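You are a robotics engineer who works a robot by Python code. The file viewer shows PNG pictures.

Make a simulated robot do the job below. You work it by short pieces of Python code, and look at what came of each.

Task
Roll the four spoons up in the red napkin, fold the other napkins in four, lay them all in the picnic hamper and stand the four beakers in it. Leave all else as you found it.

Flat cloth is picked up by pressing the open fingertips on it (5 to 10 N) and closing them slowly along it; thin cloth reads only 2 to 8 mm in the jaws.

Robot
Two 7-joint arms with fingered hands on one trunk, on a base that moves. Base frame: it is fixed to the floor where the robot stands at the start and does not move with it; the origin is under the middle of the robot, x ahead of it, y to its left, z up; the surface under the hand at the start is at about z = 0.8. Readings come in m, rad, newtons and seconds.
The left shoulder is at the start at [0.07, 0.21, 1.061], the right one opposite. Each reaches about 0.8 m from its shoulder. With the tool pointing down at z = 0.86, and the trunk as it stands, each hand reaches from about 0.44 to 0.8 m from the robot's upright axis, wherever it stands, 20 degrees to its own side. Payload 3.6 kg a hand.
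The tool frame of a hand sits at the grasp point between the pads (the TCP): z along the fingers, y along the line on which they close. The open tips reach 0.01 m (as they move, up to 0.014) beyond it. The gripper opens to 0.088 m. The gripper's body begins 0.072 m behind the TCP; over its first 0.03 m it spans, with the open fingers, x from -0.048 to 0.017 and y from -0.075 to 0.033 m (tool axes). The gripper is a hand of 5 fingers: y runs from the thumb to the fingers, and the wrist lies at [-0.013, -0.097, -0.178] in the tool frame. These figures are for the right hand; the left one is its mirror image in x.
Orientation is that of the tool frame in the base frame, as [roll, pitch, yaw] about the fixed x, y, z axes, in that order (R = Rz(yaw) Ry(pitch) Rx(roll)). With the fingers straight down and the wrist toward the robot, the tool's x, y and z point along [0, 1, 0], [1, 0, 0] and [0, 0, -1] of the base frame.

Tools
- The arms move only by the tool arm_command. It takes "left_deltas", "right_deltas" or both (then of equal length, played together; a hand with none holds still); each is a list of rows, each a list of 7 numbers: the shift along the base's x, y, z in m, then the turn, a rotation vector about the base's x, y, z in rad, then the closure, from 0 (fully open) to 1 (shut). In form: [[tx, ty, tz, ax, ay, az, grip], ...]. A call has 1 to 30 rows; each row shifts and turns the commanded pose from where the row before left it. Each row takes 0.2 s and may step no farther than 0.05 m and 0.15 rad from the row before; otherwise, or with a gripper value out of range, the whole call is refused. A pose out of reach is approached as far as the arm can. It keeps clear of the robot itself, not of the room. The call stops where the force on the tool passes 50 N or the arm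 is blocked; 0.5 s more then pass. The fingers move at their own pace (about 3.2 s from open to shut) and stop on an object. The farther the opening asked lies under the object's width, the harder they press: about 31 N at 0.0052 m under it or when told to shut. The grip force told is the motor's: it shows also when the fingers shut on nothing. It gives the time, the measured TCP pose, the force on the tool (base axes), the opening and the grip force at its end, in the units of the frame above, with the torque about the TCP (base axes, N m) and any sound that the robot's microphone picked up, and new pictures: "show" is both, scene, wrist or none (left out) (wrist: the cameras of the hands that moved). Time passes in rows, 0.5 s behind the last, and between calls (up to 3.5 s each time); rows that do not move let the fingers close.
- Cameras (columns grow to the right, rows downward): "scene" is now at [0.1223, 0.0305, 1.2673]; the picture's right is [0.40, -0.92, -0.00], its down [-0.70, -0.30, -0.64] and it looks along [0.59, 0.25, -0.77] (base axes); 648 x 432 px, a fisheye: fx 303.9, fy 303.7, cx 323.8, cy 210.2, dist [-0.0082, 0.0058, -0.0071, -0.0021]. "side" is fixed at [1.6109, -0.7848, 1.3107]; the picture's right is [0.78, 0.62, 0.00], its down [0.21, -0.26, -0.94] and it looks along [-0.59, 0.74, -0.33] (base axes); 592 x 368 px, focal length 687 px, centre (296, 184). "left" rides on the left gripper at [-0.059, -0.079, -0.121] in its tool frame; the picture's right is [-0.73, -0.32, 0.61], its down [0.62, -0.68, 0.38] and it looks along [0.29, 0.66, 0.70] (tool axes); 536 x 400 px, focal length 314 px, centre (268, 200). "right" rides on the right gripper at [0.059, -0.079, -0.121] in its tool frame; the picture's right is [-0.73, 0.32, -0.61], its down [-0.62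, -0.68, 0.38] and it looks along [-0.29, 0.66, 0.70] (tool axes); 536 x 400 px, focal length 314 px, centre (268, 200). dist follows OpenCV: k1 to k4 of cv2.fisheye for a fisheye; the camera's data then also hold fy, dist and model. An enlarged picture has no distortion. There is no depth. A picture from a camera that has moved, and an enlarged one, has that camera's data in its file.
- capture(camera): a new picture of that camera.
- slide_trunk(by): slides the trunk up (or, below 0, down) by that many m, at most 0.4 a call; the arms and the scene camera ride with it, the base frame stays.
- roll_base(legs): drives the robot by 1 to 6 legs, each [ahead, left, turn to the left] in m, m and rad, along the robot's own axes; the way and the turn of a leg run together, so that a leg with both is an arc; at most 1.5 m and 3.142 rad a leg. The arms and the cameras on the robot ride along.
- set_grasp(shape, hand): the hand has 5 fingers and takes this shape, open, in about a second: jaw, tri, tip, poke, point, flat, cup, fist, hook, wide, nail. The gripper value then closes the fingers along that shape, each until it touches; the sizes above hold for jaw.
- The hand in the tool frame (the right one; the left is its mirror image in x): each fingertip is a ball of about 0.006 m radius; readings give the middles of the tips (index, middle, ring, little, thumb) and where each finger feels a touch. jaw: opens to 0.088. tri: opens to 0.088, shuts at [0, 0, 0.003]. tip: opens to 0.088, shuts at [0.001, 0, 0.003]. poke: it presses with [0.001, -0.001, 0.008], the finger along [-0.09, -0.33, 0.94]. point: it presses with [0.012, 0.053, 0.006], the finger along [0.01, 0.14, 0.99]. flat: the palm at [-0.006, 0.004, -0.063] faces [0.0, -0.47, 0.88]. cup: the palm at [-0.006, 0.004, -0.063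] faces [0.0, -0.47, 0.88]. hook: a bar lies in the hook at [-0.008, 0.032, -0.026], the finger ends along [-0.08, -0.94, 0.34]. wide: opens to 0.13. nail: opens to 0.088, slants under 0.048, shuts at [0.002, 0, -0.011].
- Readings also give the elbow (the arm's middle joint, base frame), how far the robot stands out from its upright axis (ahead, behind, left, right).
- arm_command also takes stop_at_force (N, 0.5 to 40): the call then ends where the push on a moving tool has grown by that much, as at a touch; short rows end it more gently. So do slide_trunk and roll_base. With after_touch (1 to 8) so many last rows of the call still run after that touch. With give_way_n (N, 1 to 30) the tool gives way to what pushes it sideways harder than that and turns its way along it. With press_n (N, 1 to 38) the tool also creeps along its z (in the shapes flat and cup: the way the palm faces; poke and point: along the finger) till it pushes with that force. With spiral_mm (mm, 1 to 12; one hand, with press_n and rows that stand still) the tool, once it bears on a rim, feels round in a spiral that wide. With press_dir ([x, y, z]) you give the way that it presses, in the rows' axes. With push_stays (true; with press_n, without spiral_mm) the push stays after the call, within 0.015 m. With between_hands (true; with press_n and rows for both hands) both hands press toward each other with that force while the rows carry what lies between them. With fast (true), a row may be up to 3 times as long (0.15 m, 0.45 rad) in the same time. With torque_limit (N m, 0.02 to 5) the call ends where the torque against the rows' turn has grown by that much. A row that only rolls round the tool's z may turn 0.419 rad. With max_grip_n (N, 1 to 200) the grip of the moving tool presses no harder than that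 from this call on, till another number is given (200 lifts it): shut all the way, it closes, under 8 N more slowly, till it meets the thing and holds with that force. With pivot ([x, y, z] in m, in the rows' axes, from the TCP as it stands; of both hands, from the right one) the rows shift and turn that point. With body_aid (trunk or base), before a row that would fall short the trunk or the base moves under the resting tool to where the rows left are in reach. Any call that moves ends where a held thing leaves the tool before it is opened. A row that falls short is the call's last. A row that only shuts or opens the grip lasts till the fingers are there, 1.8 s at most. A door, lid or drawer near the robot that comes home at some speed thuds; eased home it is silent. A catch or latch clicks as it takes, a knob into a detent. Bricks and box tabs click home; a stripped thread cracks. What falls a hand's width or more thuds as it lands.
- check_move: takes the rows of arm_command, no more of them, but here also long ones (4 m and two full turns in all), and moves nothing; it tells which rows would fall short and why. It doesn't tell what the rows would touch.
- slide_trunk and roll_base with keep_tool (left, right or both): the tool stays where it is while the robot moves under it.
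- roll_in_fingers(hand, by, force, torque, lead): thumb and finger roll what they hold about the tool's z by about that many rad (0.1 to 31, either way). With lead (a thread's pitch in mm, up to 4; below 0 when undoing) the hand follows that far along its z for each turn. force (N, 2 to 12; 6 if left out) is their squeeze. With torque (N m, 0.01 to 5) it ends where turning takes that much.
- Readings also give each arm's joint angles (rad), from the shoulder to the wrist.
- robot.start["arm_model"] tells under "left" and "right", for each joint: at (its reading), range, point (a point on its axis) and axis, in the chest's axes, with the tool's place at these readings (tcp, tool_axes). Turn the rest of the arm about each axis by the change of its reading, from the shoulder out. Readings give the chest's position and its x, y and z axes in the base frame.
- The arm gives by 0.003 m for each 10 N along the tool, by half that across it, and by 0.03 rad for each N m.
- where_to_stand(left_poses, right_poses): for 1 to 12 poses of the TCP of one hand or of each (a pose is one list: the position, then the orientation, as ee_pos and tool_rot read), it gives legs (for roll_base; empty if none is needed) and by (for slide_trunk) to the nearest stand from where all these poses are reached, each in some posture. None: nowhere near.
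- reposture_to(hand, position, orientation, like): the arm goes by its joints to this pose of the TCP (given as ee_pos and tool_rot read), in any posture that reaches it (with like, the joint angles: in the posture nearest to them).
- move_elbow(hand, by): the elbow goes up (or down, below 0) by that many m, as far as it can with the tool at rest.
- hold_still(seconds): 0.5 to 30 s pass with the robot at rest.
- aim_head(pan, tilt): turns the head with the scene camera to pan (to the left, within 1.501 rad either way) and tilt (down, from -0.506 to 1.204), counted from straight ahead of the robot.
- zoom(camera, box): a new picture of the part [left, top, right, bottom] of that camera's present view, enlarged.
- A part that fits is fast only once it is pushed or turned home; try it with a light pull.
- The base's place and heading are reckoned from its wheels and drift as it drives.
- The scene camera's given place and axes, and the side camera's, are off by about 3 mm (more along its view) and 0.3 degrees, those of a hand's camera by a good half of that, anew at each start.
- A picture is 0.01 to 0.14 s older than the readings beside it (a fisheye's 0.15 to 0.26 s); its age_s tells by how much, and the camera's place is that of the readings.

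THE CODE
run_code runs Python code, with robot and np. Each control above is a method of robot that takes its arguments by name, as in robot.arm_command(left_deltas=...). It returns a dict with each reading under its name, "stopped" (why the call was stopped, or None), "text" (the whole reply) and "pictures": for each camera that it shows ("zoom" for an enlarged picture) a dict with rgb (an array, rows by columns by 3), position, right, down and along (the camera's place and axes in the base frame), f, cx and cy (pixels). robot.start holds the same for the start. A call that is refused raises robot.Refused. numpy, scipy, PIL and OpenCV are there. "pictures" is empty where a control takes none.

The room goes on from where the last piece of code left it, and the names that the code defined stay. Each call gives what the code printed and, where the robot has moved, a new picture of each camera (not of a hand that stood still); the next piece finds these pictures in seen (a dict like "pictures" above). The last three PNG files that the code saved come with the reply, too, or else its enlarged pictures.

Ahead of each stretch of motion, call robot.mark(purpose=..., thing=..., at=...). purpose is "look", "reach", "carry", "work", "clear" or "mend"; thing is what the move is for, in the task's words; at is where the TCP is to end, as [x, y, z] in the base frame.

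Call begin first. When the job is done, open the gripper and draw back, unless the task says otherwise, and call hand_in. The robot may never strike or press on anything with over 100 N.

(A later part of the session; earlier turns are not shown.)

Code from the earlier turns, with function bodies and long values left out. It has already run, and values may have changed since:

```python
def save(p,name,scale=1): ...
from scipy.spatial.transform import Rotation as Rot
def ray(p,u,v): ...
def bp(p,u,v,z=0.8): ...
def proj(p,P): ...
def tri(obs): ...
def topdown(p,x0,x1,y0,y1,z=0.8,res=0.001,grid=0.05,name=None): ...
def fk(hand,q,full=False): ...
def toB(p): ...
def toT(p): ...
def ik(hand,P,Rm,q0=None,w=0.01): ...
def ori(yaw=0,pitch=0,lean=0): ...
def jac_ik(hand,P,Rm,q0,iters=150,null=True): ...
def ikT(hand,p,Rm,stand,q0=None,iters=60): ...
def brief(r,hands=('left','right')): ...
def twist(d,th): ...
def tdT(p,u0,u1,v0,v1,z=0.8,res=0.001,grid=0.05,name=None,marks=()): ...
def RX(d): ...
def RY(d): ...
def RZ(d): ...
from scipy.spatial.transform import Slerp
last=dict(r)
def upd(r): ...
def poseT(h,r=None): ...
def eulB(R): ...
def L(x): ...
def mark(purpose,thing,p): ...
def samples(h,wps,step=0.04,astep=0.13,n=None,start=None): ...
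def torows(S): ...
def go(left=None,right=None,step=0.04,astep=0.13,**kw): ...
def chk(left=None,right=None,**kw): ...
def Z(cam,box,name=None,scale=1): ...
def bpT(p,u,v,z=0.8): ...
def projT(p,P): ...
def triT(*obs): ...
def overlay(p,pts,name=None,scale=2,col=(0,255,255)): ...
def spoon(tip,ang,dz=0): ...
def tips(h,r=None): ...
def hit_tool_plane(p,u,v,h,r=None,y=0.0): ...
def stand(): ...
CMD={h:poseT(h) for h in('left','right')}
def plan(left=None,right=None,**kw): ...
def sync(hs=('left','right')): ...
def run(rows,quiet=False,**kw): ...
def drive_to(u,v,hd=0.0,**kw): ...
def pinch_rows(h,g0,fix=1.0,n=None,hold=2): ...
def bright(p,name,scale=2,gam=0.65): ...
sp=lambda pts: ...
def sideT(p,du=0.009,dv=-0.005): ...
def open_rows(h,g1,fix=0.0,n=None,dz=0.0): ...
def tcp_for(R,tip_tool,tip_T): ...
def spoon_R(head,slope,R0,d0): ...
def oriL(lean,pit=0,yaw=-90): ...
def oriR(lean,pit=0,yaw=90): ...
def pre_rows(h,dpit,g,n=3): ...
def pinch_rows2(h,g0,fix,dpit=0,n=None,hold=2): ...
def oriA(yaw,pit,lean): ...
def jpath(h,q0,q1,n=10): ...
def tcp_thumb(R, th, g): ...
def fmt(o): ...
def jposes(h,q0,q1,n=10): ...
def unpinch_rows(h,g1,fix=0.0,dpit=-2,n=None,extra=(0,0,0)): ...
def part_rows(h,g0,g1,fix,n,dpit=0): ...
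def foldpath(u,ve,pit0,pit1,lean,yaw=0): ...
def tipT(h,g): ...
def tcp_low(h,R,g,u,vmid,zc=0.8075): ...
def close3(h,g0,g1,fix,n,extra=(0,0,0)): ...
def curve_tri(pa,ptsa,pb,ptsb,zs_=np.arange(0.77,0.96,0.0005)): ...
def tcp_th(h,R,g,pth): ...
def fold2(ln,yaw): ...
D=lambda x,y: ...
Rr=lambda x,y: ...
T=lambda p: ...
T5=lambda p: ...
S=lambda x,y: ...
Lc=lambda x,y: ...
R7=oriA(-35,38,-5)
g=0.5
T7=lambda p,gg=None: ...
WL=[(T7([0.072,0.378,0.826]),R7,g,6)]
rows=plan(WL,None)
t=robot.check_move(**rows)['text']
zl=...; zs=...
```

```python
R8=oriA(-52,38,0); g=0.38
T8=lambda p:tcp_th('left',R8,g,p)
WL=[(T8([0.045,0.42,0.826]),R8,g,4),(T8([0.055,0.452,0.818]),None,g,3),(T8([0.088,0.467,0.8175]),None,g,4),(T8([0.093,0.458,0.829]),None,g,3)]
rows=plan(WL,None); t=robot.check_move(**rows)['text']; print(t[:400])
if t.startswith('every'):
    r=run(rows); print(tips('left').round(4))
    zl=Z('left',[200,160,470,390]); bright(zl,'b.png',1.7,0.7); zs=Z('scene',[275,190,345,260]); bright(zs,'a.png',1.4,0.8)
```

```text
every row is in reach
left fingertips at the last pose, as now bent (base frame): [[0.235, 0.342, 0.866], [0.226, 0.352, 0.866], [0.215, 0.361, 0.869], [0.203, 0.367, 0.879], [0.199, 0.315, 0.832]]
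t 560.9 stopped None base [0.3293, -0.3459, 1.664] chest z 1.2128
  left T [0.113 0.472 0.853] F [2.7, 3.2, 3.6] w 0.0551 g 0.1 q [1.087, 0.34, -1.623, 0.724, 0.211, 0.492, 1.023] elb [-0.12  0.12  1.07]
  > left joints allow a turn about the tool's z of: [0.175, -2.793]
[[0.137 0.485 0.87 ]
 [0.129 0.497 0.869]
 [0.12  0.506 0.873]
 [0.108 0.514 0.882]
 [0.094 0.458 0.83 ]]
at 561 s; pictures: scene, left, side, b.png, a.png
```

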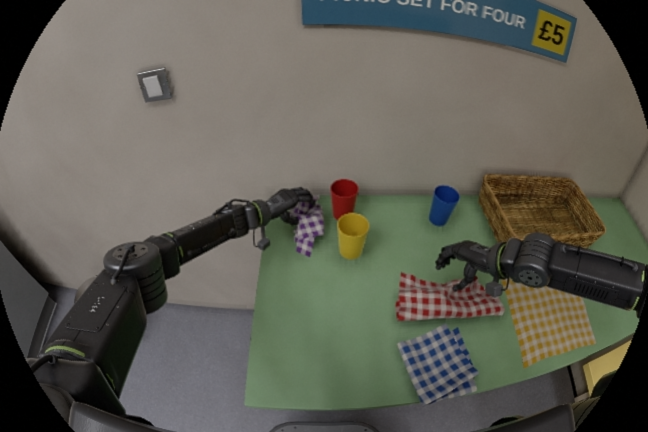

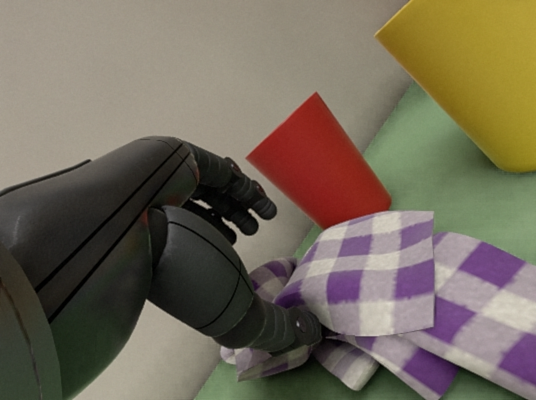

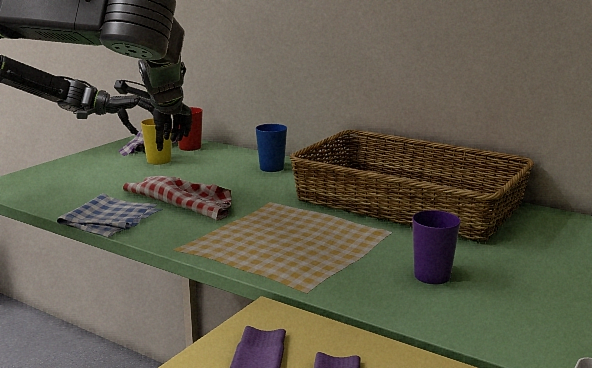

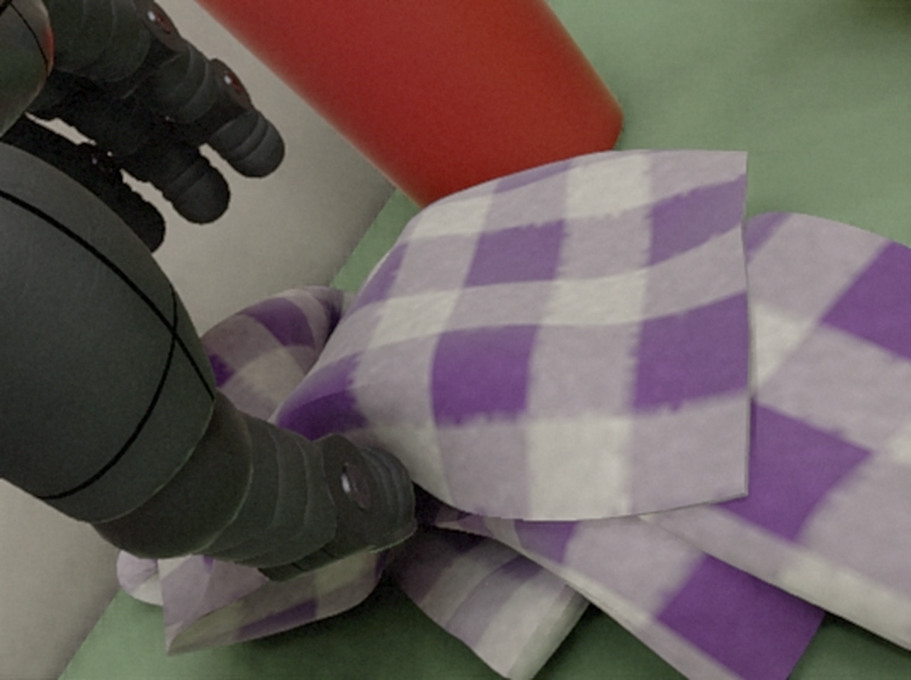

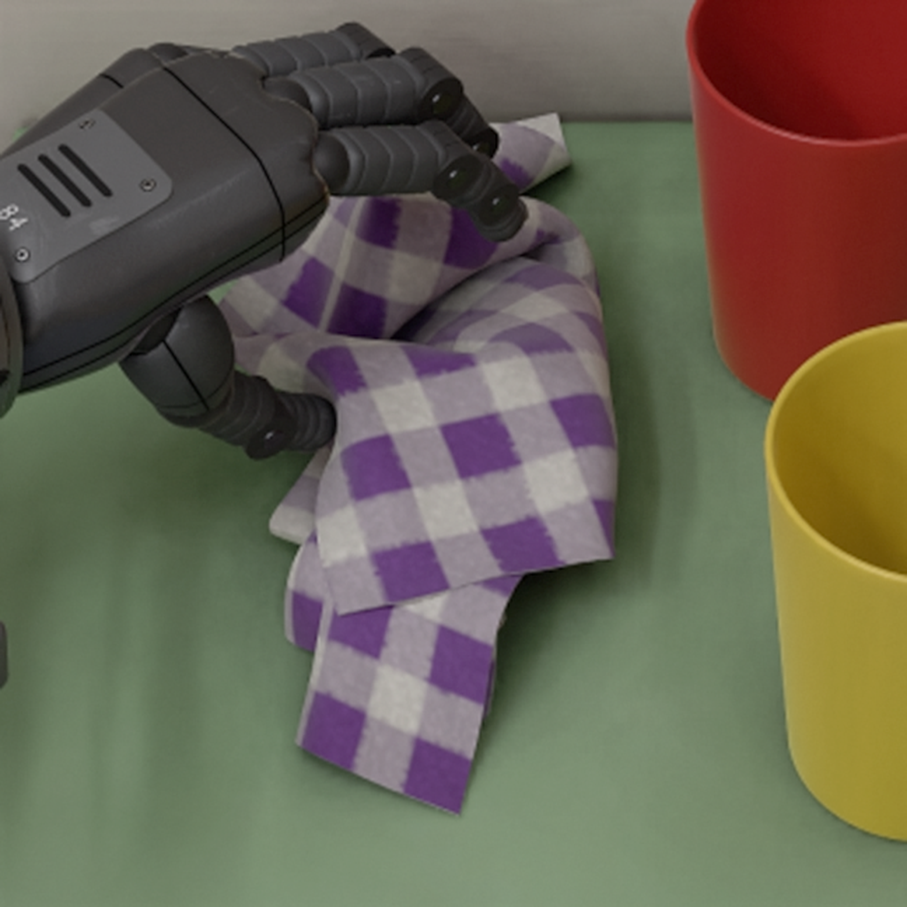

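```python
for n,a,b in [('M',(339,612),(747,495)),('hem1',(326,570),(632,513)),('hem2',(317,520),(528,520)),('hem3',(320,475),(450,508)),('dark hem1',(381,603),(750,393)),('dark hem2',(449,588),(746,293)),('curl',(612,557),(746,152)),('cell',(370,470),(483,372)),('low edge',(322,625),(745,560)),('fold3',(270,527),(512,678))]:
    p,e=triT(S(*a),Lc(*b)); print(n,p.round(4),e.round(4))
bright(Z('side',[112,115,172,165]),'c.png',1.5)
```

```text
M [0.101 0.406 0.82 ] [0.002 0.002]
hem1 [0.097 0.417 0.822] [0.002 0.002]
hem2 [0.094 0.43  0.824] [0.002 0.002]
hem3 [0.093 0.442 0.826] [0.002 0.002]
dark hem1 [0.11  0.405 0.824] [0.002 0.002]
dark hem2 [0.126 0.409 0.825] [0.002 0.002]
curl [0.163 0.422 0.821] [0.002 0.002]
cell [0.106 0.434 0.837] [0.002 0.002]
low edge [0.096 0.407 0.815] [0.003 0.003]
fold3 [0.081 0.439 0.811] [0.002 0.002]
at 561 s; pictures: c.png
```

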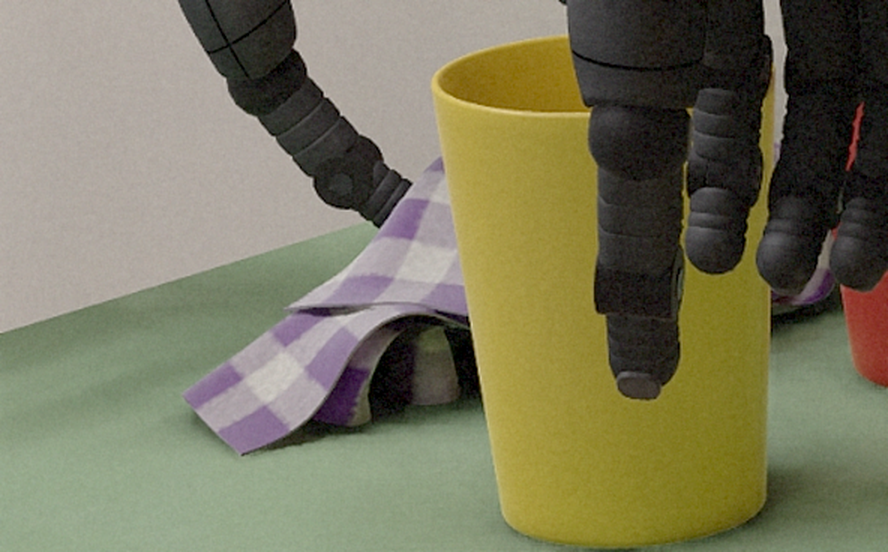

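```python
mark('work','purple napkin',[0.10,0.22,1.13])
r=run({'left_deltas':close3('left',g,1,-1,10,(0.003,0,0.001))+[[0,0,0,0,0,0,1]]*2},max_grip_n=9); print(tips('left').round(4))
bright(Z('left',[200,160,470,390]),'b.png',1.4,0.7)
WL=[([0.102,0.45,0.88],oriA(-48,30,0),None,3),([0.10,0.40,0.97],oriA(-40,20,0),None,4)]
rows=plan(WL,None); t=robot.check_move(**rows)['text']; print(t[:300])
if t.startswith('every'):
    r=run(rows,max_grip_n=9); bright(Z('side',[80,60,200,180]),'c.png',1.5)
```

```text
t 563.5 stopped None base [0.3293, -0.3459, 1.664] chest z 1.2128
  left T [0.099 0.459 0.836] F [2.8, 3.1, 4.2] w 0.0059 g 9.0 q [1.044, 0.382, -1.595, 0.761, 0.213, 0.501, 0.976] elb [-0.14  0.11  1.06]
  > left joints allow a turn about the tool's z of: [0.349, -2.967]
[[0.108 0.46  0.839]
 [0.098 0.47  0.839]
 [0.086 0.479 0.838]
 [0.075 0.486 0.847]
 [0.097 0.457 0.834]]
every row is in reach
left fingertips at the last pose, as now bent (base frame): [[0.217, 0.259, 0.97], [0.205, 0.265, 0.971], [0.192, 0.271, 0.971], [0.18, 0.277, 0.982], [0.207, 0.252, 0.969]]
t 565.7 stopped None base [0.3293, -0.3459, 1.664] chest z 1.2127
  left T [0.1   0.399 0.971] F [1.6, 1.0, 2.2] w 0.0008 g 8.7 q [1.745, 0.613, -2.164, 1.665, 0.475, -0.253, 1.347] elb [-0.2   0.12  1.24]
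  > left joints allow a turn about the tool's z of: [1.745, -2.967]
at 566 s; pictures: scene, left, side, b.png, c.png
```

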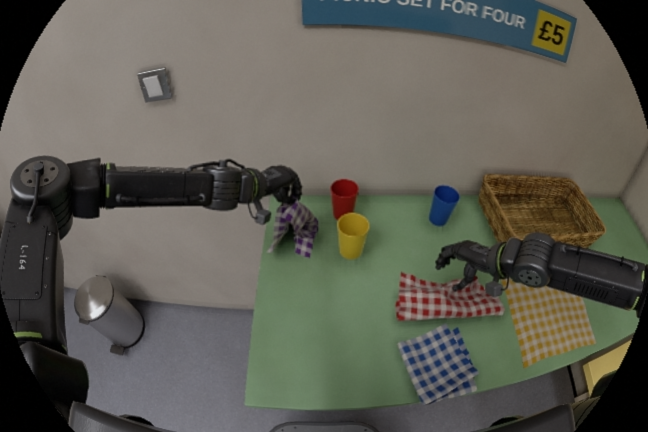

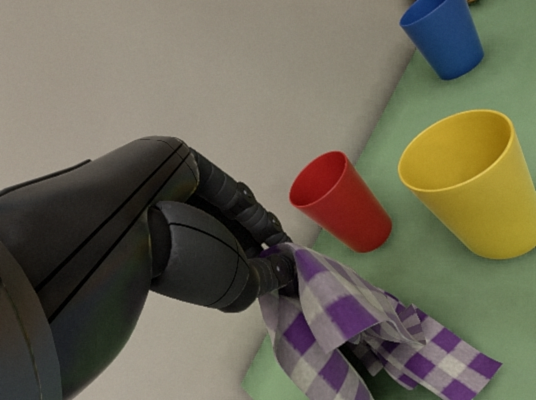

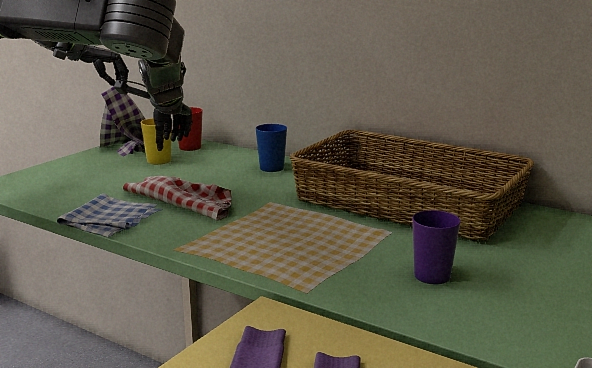

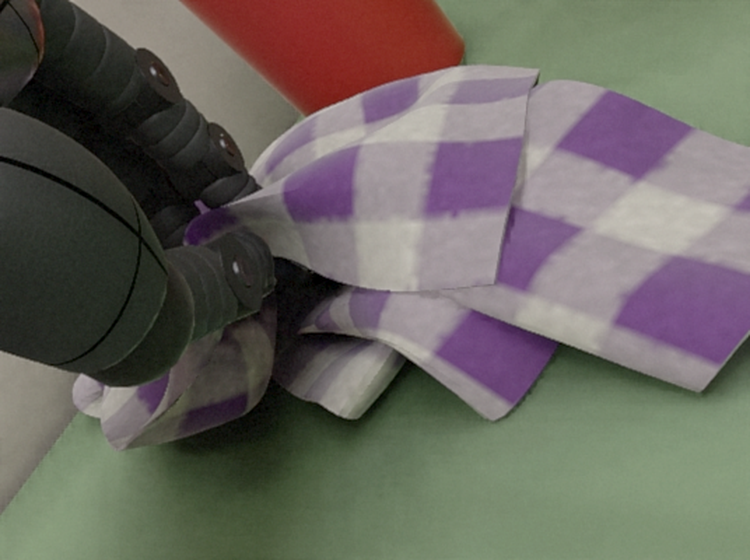

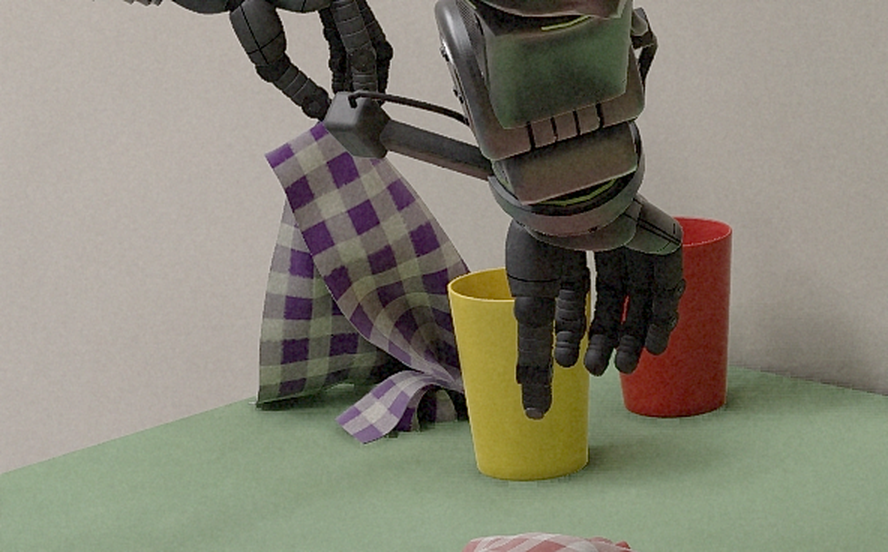

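```python
WL=[([0.085,0.36,1.09],oriA(-35,25,-5),None,5),([0.11,0.25,1.17],oriA(-30,28,-15),None,6)]
rows=plan(WL,None); t=robot.check_move(**rows)['text']; print(t[:300])
if t.startswith('every'):
    r=run(rows,max_grip_n=9); upd(robot.hold_still(seconds=0.5))
    zd=Z('side',[0,0,200,200]); bright(zd,'c.png',1.7); zs=Z('scene',[200,90,400,330]); bright(zs,'a.png',1.4)
```

```text
every row is in reach
left fingertips at the last pose, as now bent (base frame): [[0.241, 0.111, 1.171], [0.228, 0.116, 1.168], [0.214, 0.119, 1.165], [0.2, 0.124, 1.172], [0.232, 0.104, 1.168]]
t 568.4 stopped None base [0.3293, -0.3459, 1.664] chest z 1.2131
  left T [0.109 0.249 1.171] F [1.6, 1.9, 3.0] w 0.0008 g 8.7 q [2.279, 0.963, -2.115, 2.351, 0.777, -0.508, 1.517] elb [-0.28  0.01  1.33]
  > left joints allow a turn about the tool's z of: [6.283, -2.967]
at 570 s; pictures: scene, left, side, c.png, a.png
```

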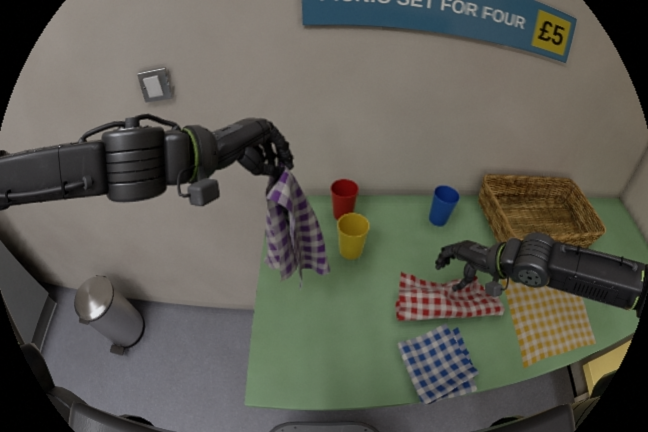

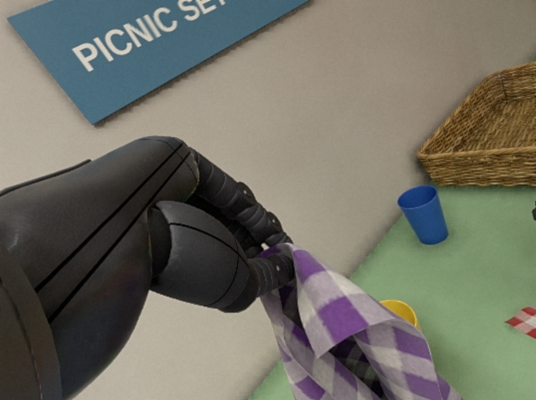

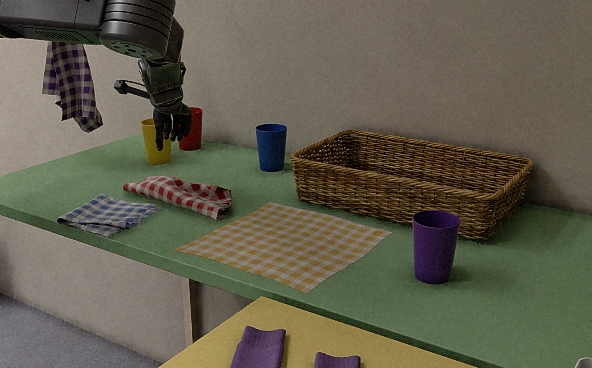

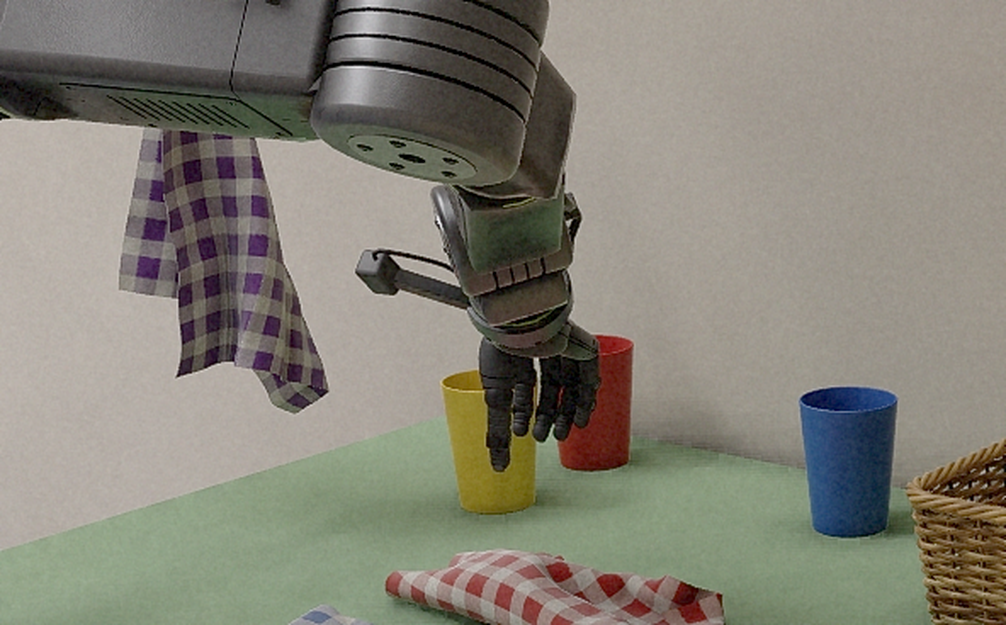

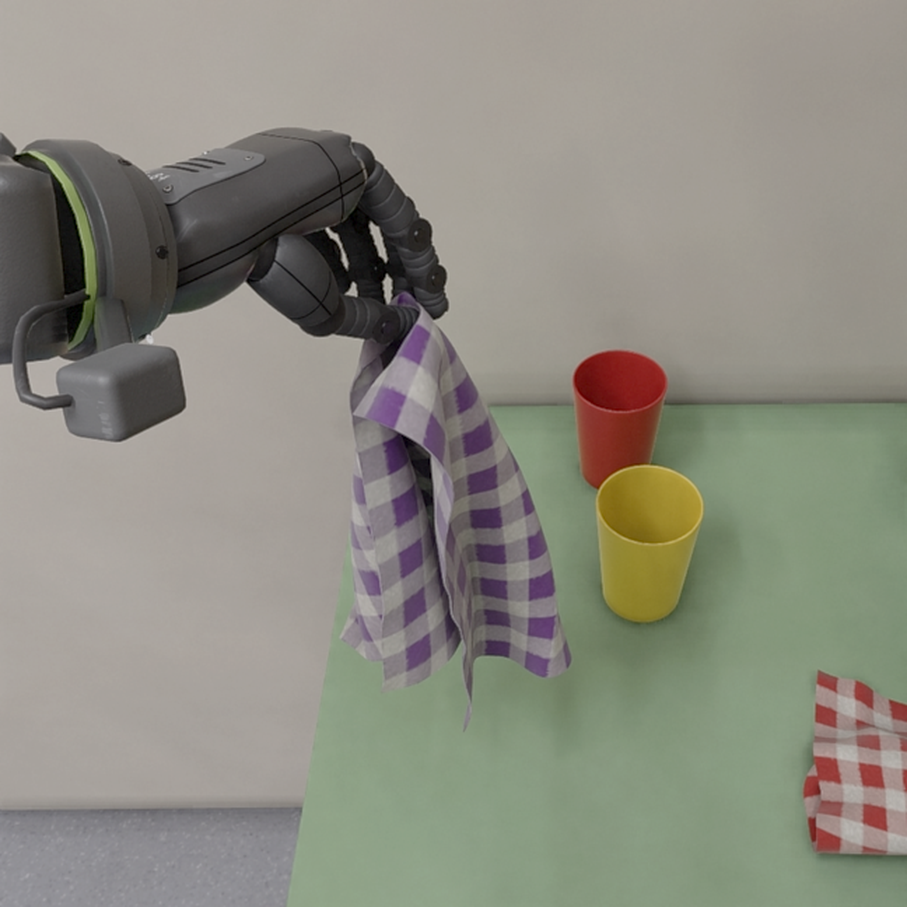

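```python
S=lambda x,y:(zs,x/1.4,y/1.4); D=lambda x,y:(zd,x/1.7,y/1.7)
for n,a,b in [('D',(465,730),(178,377)),('C2',(385,690),(120,290)),('Dfold',(476,660),(232,362))]:
    p,e=triT(S(*a),D(*b)); print(n,p.round(4),e.round(4))
for yw in (-50,-35,-20,0):
  for ln in (80,95):
    q=np.array(last['right_joint angles']); 
    for s in np.linspace(0,1,7)[1:]:
        R=Slerp([0,1],Rot.from_matrix([CMD['right'][1],oriA(yw,0,ln)]))(s).as_matrix(); p=CMD['right'][0]*(1-s)+s*np.array([0.17,0.22,0.93])
        o=ikT('right',p,R,stand(),q); q=o[0]
    print(yw,ln,fmt(o))
for yw,pit,ln in [(10,25,-15),(20,25,-15),(30,20,-15),(20,10,-30),(40,10,-30)]:
    print('L',yw,pit,ln,fmt(ikT('left',[0.12,0.27,1.17],oriA(yw,pit,ln),stand(),np.array(last['left_joint angles']))))
```

```text
D [0.118 0.197 0.93 ] [0.002 0.002]
C2 [0.084 0.183 0.993] [0.002 0.001]
Dfold [0.123 0.24  0.932] [0.003 0.003]
-50 80 [-0.3   0.09 -0.66  2.08 -1.16 -0.69  2.49] e0.000/0.00 m0.43 el[ 0.38 -0.21  0.91]
-50 95 [-0.5  -0.29 -0.34  1.93  0.46  0.19  0.75] e0.000/0.00 m0.11 el[ 0.28 -0.26  0.94]
-35 80 [-0.24  0.27 -0.61  2.13 -0.74 -0.5   2.27] e0.000/0.00 m0.38 el[ 0.44 -0.19  0.92]
-35 95 [-0.41 -0.05 -0.34  1.97 -0.56  0.04  2.01] e0.000/0.00 m0.35 el[ 0.35 -0.24  0.92]
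-20 80 [-0.09  0.49 -0.65  2.11 -0.33 -0.36  2.12] e0.000/0.00 m0.40 el[ 0.5  -0.14  0.93]
-20 95 [-0.22  0.31 -0.5   1.96 -0.03  0.03  1.82] e0.000/0.00 m0.56 el[ 0.46 -0.18  0.92]
0 80 [ 0.25  0.76 -0.9   1.99  0.57 -0.09  1.56] e0.000/0.00 m0.53 el[ 0.57 -0.07  0.99]
0 95 [-0.06  0.42 -0.48  1.83  2.08 -0.39 -0.09] e0.000/0.00 m0.68 el[ 0.49 -0.13  0.93]
L 10 25 -15 [ 2.48  0.44 -2.19  2.33  0.89 -1.18  2.32] e0.000/0.00 m0.18 el[-0.16  0.05  1.43]
L 20 25 -15 [ 2.58  0.26 -2.25  2.28  1.06 -1.21  2.48] e0.000/0.00 m0.20 el[-0.1   0.03  1.46]
L 30 20 -15 [ 2.62  0.16 -2.26  2.18  1.31 -1.2   2.5 ] e0.000/0.00 m0.21 el[-0.07  0.02  1.47]
L 20 10 -30 [ 2.37  0.6  -2.08  2.29  1.03 -1.1   2.38] e0.000/0.00 m0.22 el[-0.2   0.05  1.4 ]
L 40 10 -30 [ 2.55  0.3  -2.2   2.22  1.25 -1.2   2.74] e0.000/0.00 m0.21 el[-0.12  0.04  1.45]
at 570 s; pictures: none, as the robot has not moved
```

```python
mark('reach','purple napkin',[0.165,0.26,0.97])
R9=oriA(-45,0,88)
WL=[([0.13,0.28,1.18],oriA(15,20,-22),None,12)]
WR=[([0.33,0.17,0.97],oriA(-10,0,55),0.55,9),([0.225,0.198,0.972],R9,0.55,8)]
rows=plan(WL,WR); t=robot.check_move(**rows)['text']; print(t[:600])
if t.startswith('every'):
    r=run(rows,max_grip_n=9); upd(robot.hold_still(seconds=0.5))
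    zd=Z('side',[0,0,200,200]); bright(zd,'c.png',1.7); zs=Z('scene',[240,120,420,330]); bright(zs,'a.png',1.4); zr=robot.capture(camera='right')['pictures']['right']; bright(zr,'b.png',1.7)
```

```text
every row is in reach
left fingertips at the last pose, as now bent (base frame): [[0.253, 0.148, 1.181], [0.241, 0.143, 1.176], [0.229, 0.134, 1.172], [0.214, 0.129, 1.177], [0.251, 0.136, 1.178]]
right fingertips at the last pose, as now bent (base frame): [[0.367, 0.089, 0.978], [0.367, 0.089, 0.964], [0.369, 0.087, 0.95], [0.379, 0.081, 0.937], [0.331, 0.046, 0.973]]
t 573.9 stopped None base [0.3293, -0.3459, 1.664] chest z 1.2129
  left T [0.129 0.279 1.181] F [2.2, -0.3, 0.2] w 0.0008 g 9.0 q [2.299, 0.543, -1.979, 2.265, 0.942, -1.264, 2.231] elb [-0.18  0.07  1.39]
  right T [0.224 0.197 0.973] F [-1.2, 0.1, -1.7] w 0.0397 g 0.1 q [0.126, 0.726, -1.138, 2.295, -1.098, -1.126, 3.012] elb [ 0.56 -0.1   0.97]
  > left joints allow a turn about the tool's z of: [6.283, -2.094]
  > right joints allow a turn about the tool's z of: [1.745, -4.712]
at 574 s; pictures: scene, right, left, side, c.png, a.png, b.png
```

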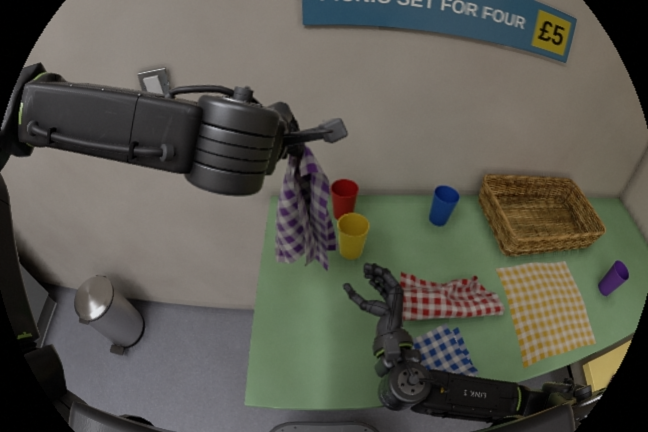

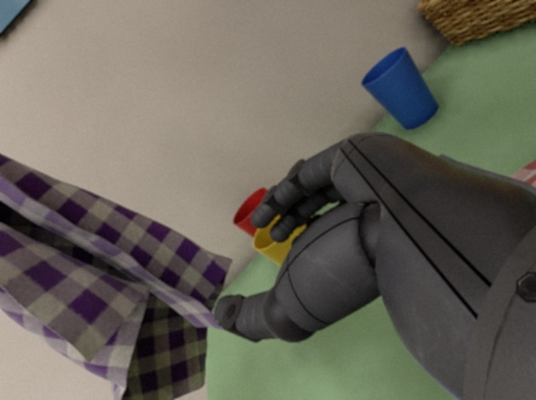

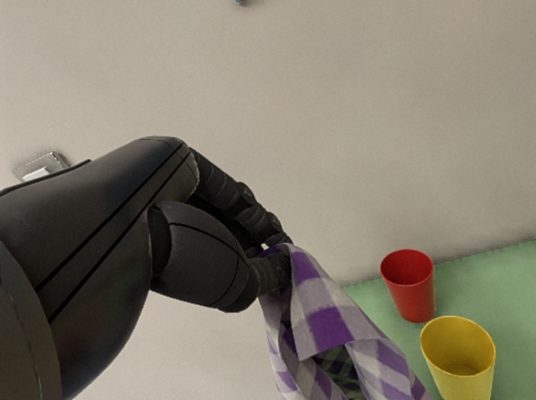

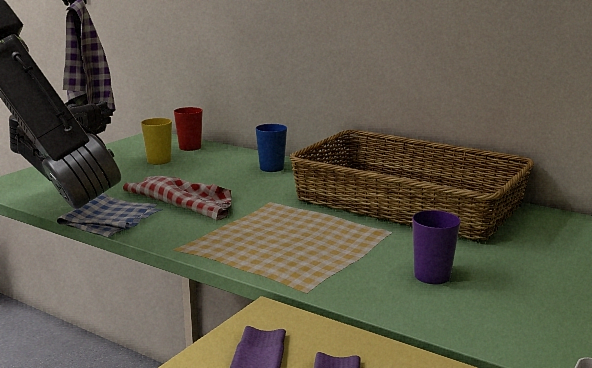

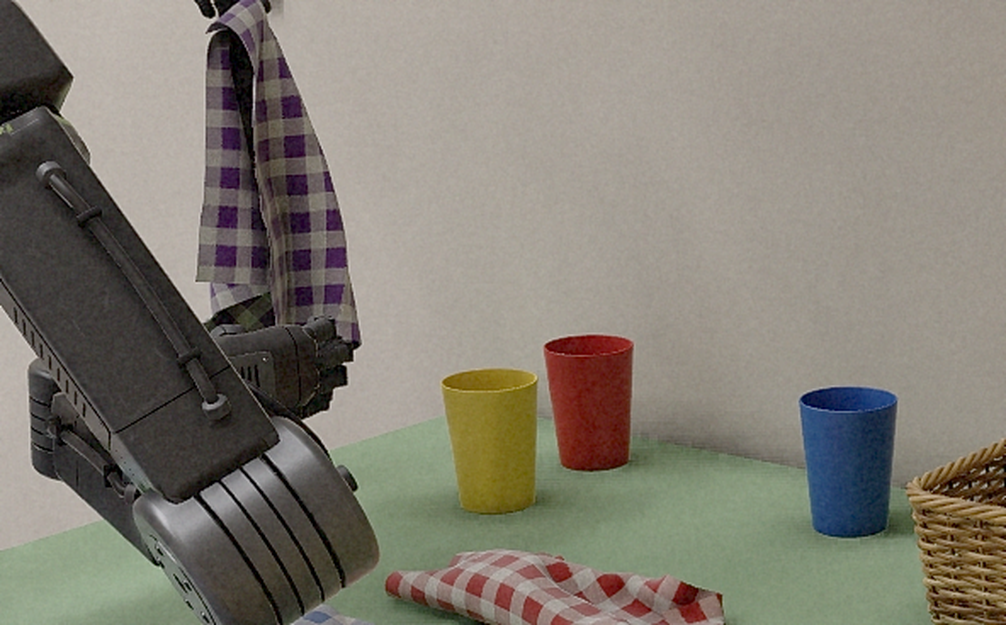

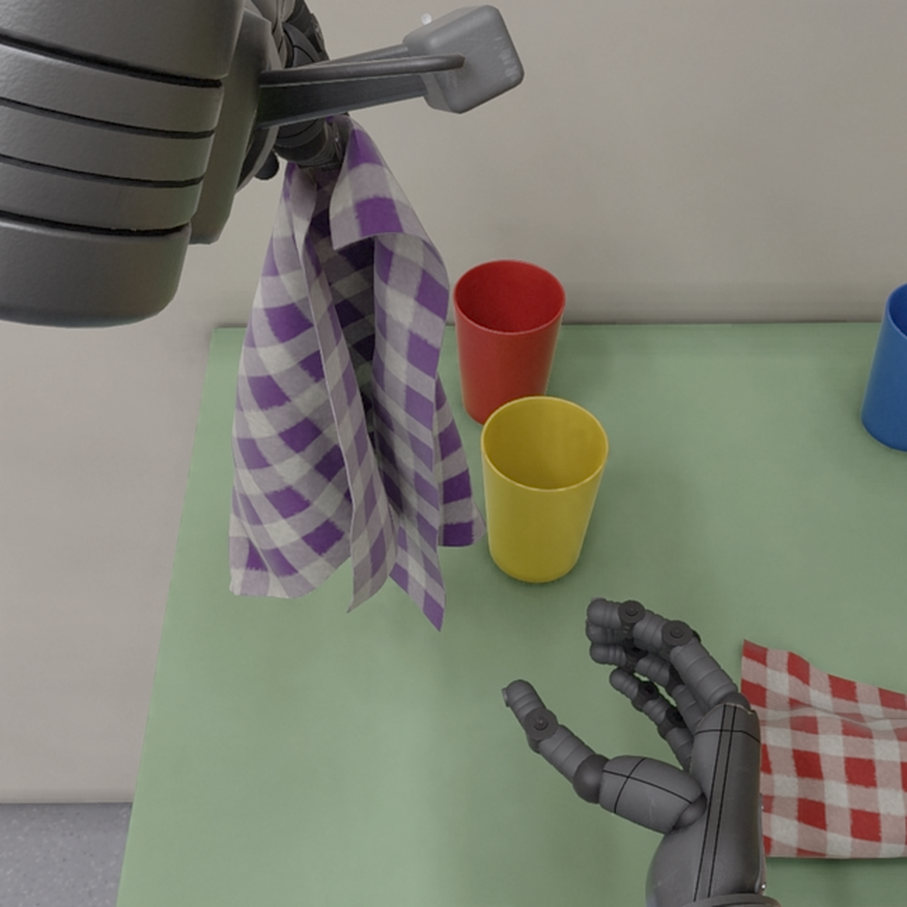

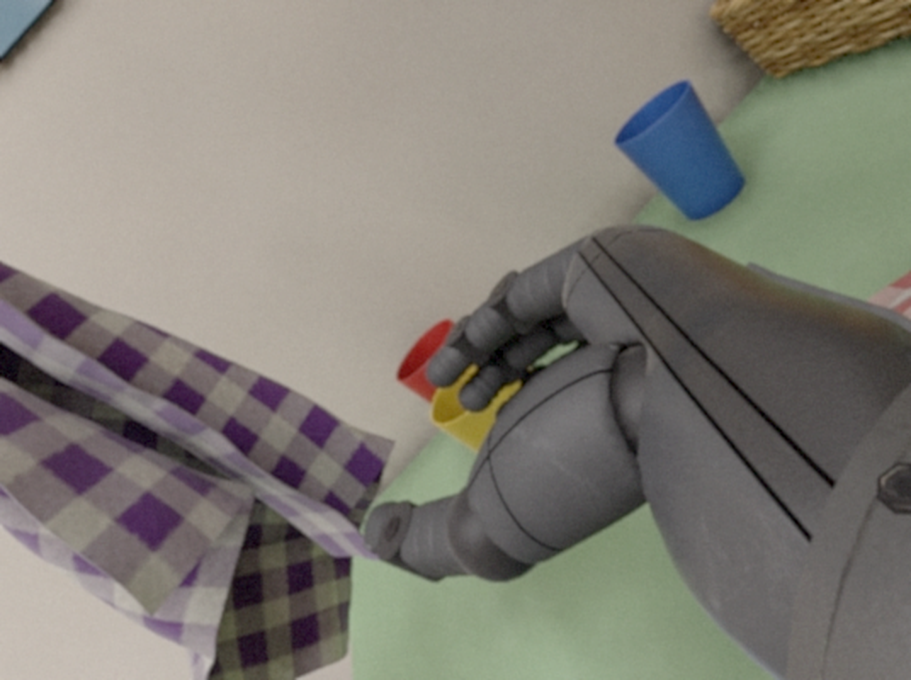

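```python
A=np.array([(441,629),(443,600),(438,560),(436,520),(435,480),(436,440)])/1.4
B=np.array([(385,562),(365,531),(300,490),(250,456),(180,410),(100,362),(0,300)])/1.7
print(curve_tri(zs,A,zr,B,np.arange(0.9,1.1,0.0005)).round(4))
S=lambda x,y:(zs,x/1.4,y/1.4); Rr=lambda x,y:(zr,x/1.7,y/1.7)
for n,a,b in [('C2',(348,613),(151,612)),('bottom',(390,575),(331,556)),('C2fold',(392,560),(253,497))]:
    p,e=triT(S(*a),Rr(*b)); print(n,p.round(4),e.round(4))
print(tips('right').round(3))
```

```text
[[0.17  0.232 0.939 0.881]
 [0.171 0.242 0.948 0.1  ]
 [0.168 0.247 0.973 0.26 ]
 [0.167 0.248 1.001 0.079]
 [0.167 0.248 1.028 0.335]
 [0.167 0.243 1.06  0.201]]
C2 [0.132 0.203 0.998] [0.002 0.002]
bottom [0.146 0.259 0.944] [0.001 0.001]
C2fold [0.153 0.24  0.988] [0.006 0.006]
[[0.241 0.217 0.978]
 [0.241 0.217 0.964]
 [0.244 0.216 0.95 ]
 [0.252 0.208 0.937]
 [0.203 0.179 0.973]]
at 574 s; pictures: none, as the robot has not moved
```

```python
R9=oriA(-42,0,86)
WR=[([0.19,0.227,0.971],R9,0.66,4),([0.155,0.259,0.971],None,0.66,4)]
rows=plan(None,WR); t=robot.check_move(**rows)['text']; print(t[:400])
if t.startswith('every'):
    r=run(rows); print(tips('right').round(3))
    bright(Z('scene',[270,200,380,310]),'a.png',1.3); bright(Z('right',[100,130,360,380]),'b.png',1.5)
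```

```text
every row is in reach
right fingertips at the last pose, as now bent (base frame): [[0.289, 0.143, 0.977], [0.29, 0.142, 0.963], [0.293, 0.141, 0.949], [0.303, 0.135, 0.937], [0.258, 0.1, 0.972]]
t 577.3 stopped None base [0.3293, -0.3459, 1.664] chest z 1.213
  right T [0.154 0.258 0.972] F [-1.4, 0.0, -1.7] w 0.0305 g 0.1 q [0.148, 0.398, -0.962, 2.082, -0.951, -0.923, 2.747] elb [ 0.47 -0.08  0.93]
  > right joints allow a turn about the tool's z of: [1.571, -4.887]
[[0.166 0.276 0.977]
 [0.166 0.275 0.963]
 [0.17  0.274 0.949]
 [0.179 0.267 0.936]
 [0.138 0.243 0.972]]
at 577 s; pictures: scene, right, side, a.png, b.png
```

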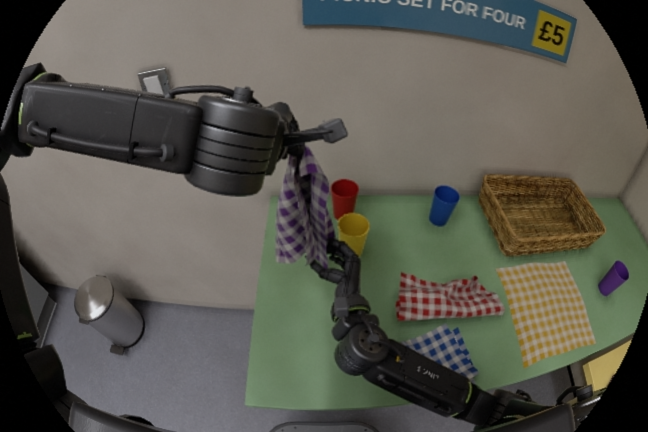

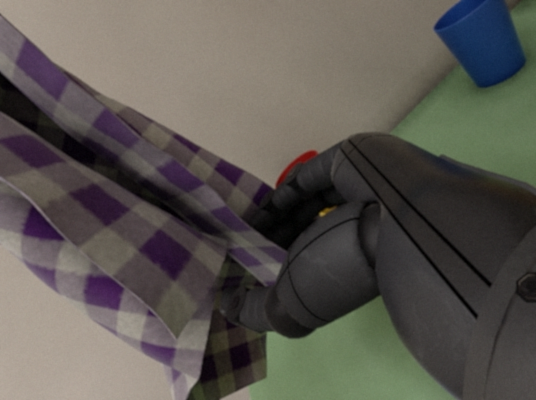

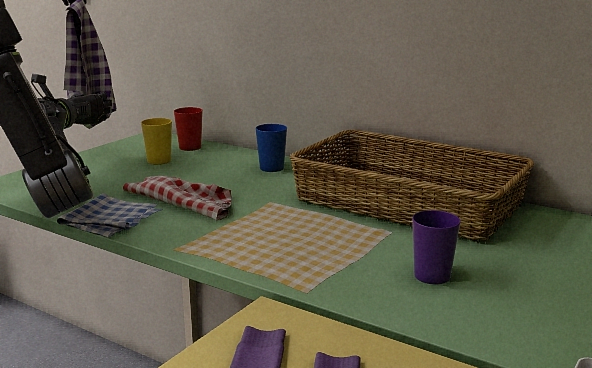

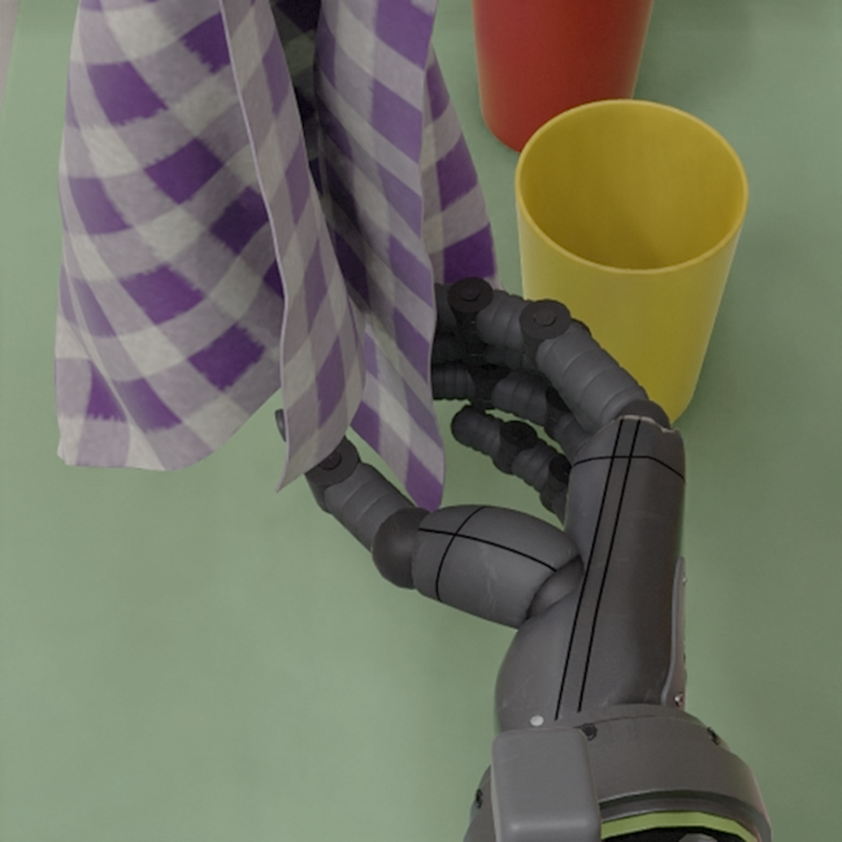

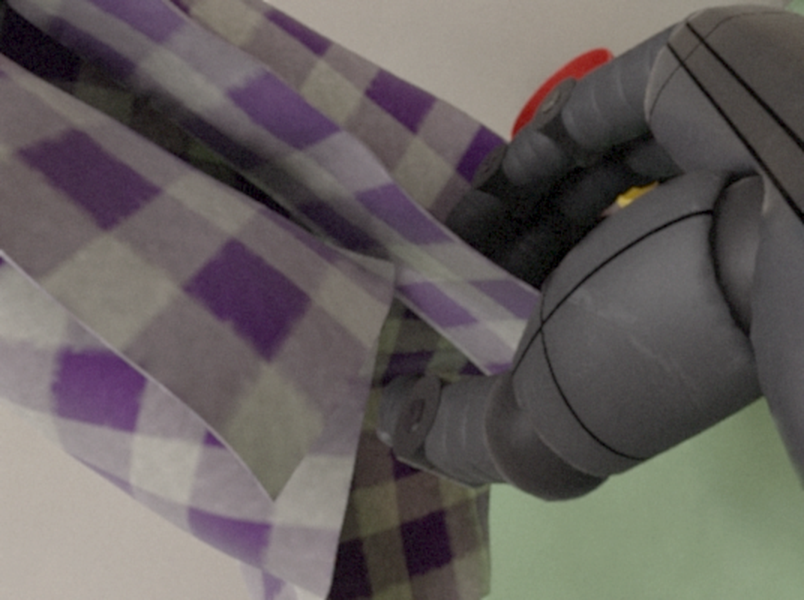

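```python
r=run({'right_deltas':close3('right',0.66,1,0,6)+[[0,0,0,0,0,0,1]]*2},max_grip_n=9)
mark('work','purple napkin',[0.21,0.27,1.18])
WL=[([0.075,0.265,1.15],oriA(12,15,-35),None,4),([0.04,0.25,1.10],oriA(15,10,-50),None,4)]
WR=[([0.22,0.255,1.01],oriA(-30,5,70),None,4),([0.255,0.25,1.09],oriA(-15,12,45),None,4)]
rows=plan(WL,WR); t=robot.check_move(**rows)['text']; print(t[:600])
if t.startswith('every'):
    r=run(rows,max_grip_n=9)
    bright(Z('scene',[230,140,430,340]),'a.png',1.4); bright(Z('side',[0,0,200,200]),'c.png',1.7)
```

```text
t 580.9 stopped None base [0.3293, -0.3459, 1.664] chest z 1.213
  right T [0.155 0.258 0.972] F [-1.6, 0.0, -1.7] w 0.0 g 8.8 q [0.148, 0.398, -0.962, 2.082, -0.951, -0.923, 2.747] elb [ 0.47 -0.08  0.93]
  > right joints allow a turn about the tool's z of: [1.571, -4.887]
every row is in reach
left fingertips at the last pose, as now bent (base frame): [[0.167, 0.109, 1.103], [0.157, 0.106, 1.093], [0.148, 0.099, 1.083], [0.132, 0.095, 1.08], [0.165, 0.098, 1.099]]
right fingertips at the last pose, as now bent (base frame): [[0.37, 0.125, 1.093], [0.381, 0.123, 1.081], [0.393, 0.119, 1.074], [0.409, 0.118, 1.073], [0.374, 0.118, 1.088]]
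t 583.3 stopped None base [0.3293, -0.3459, 1.664] chest z 1.2137
  left T [0.039 0.248 1.101] F [1.0, 0.9, 2.3] w 0.0008 g 8.7 q [1.944, 1.241, -2.087, 2.494, 0.346, -0.749, 2.37] elb [-0.33 -0.02  1.25]
  right T [0.255 0.249 1.09 ] F [-0.2, 0.1, -2.8] w 0.0 g 8.5 q [0.869, 1.019, -0.935, 2.506, 0.456, -1.162, 1.868] elb [0.62 0.01 1.11]
  > left joints allow a turn about the tool's z of: [0.698, -2.618]
  > right joints allow a turn about the tool's z of: [1.222, -6.109]
at 584 s; pictures: scene, right, left, side, a.png, c.png
```

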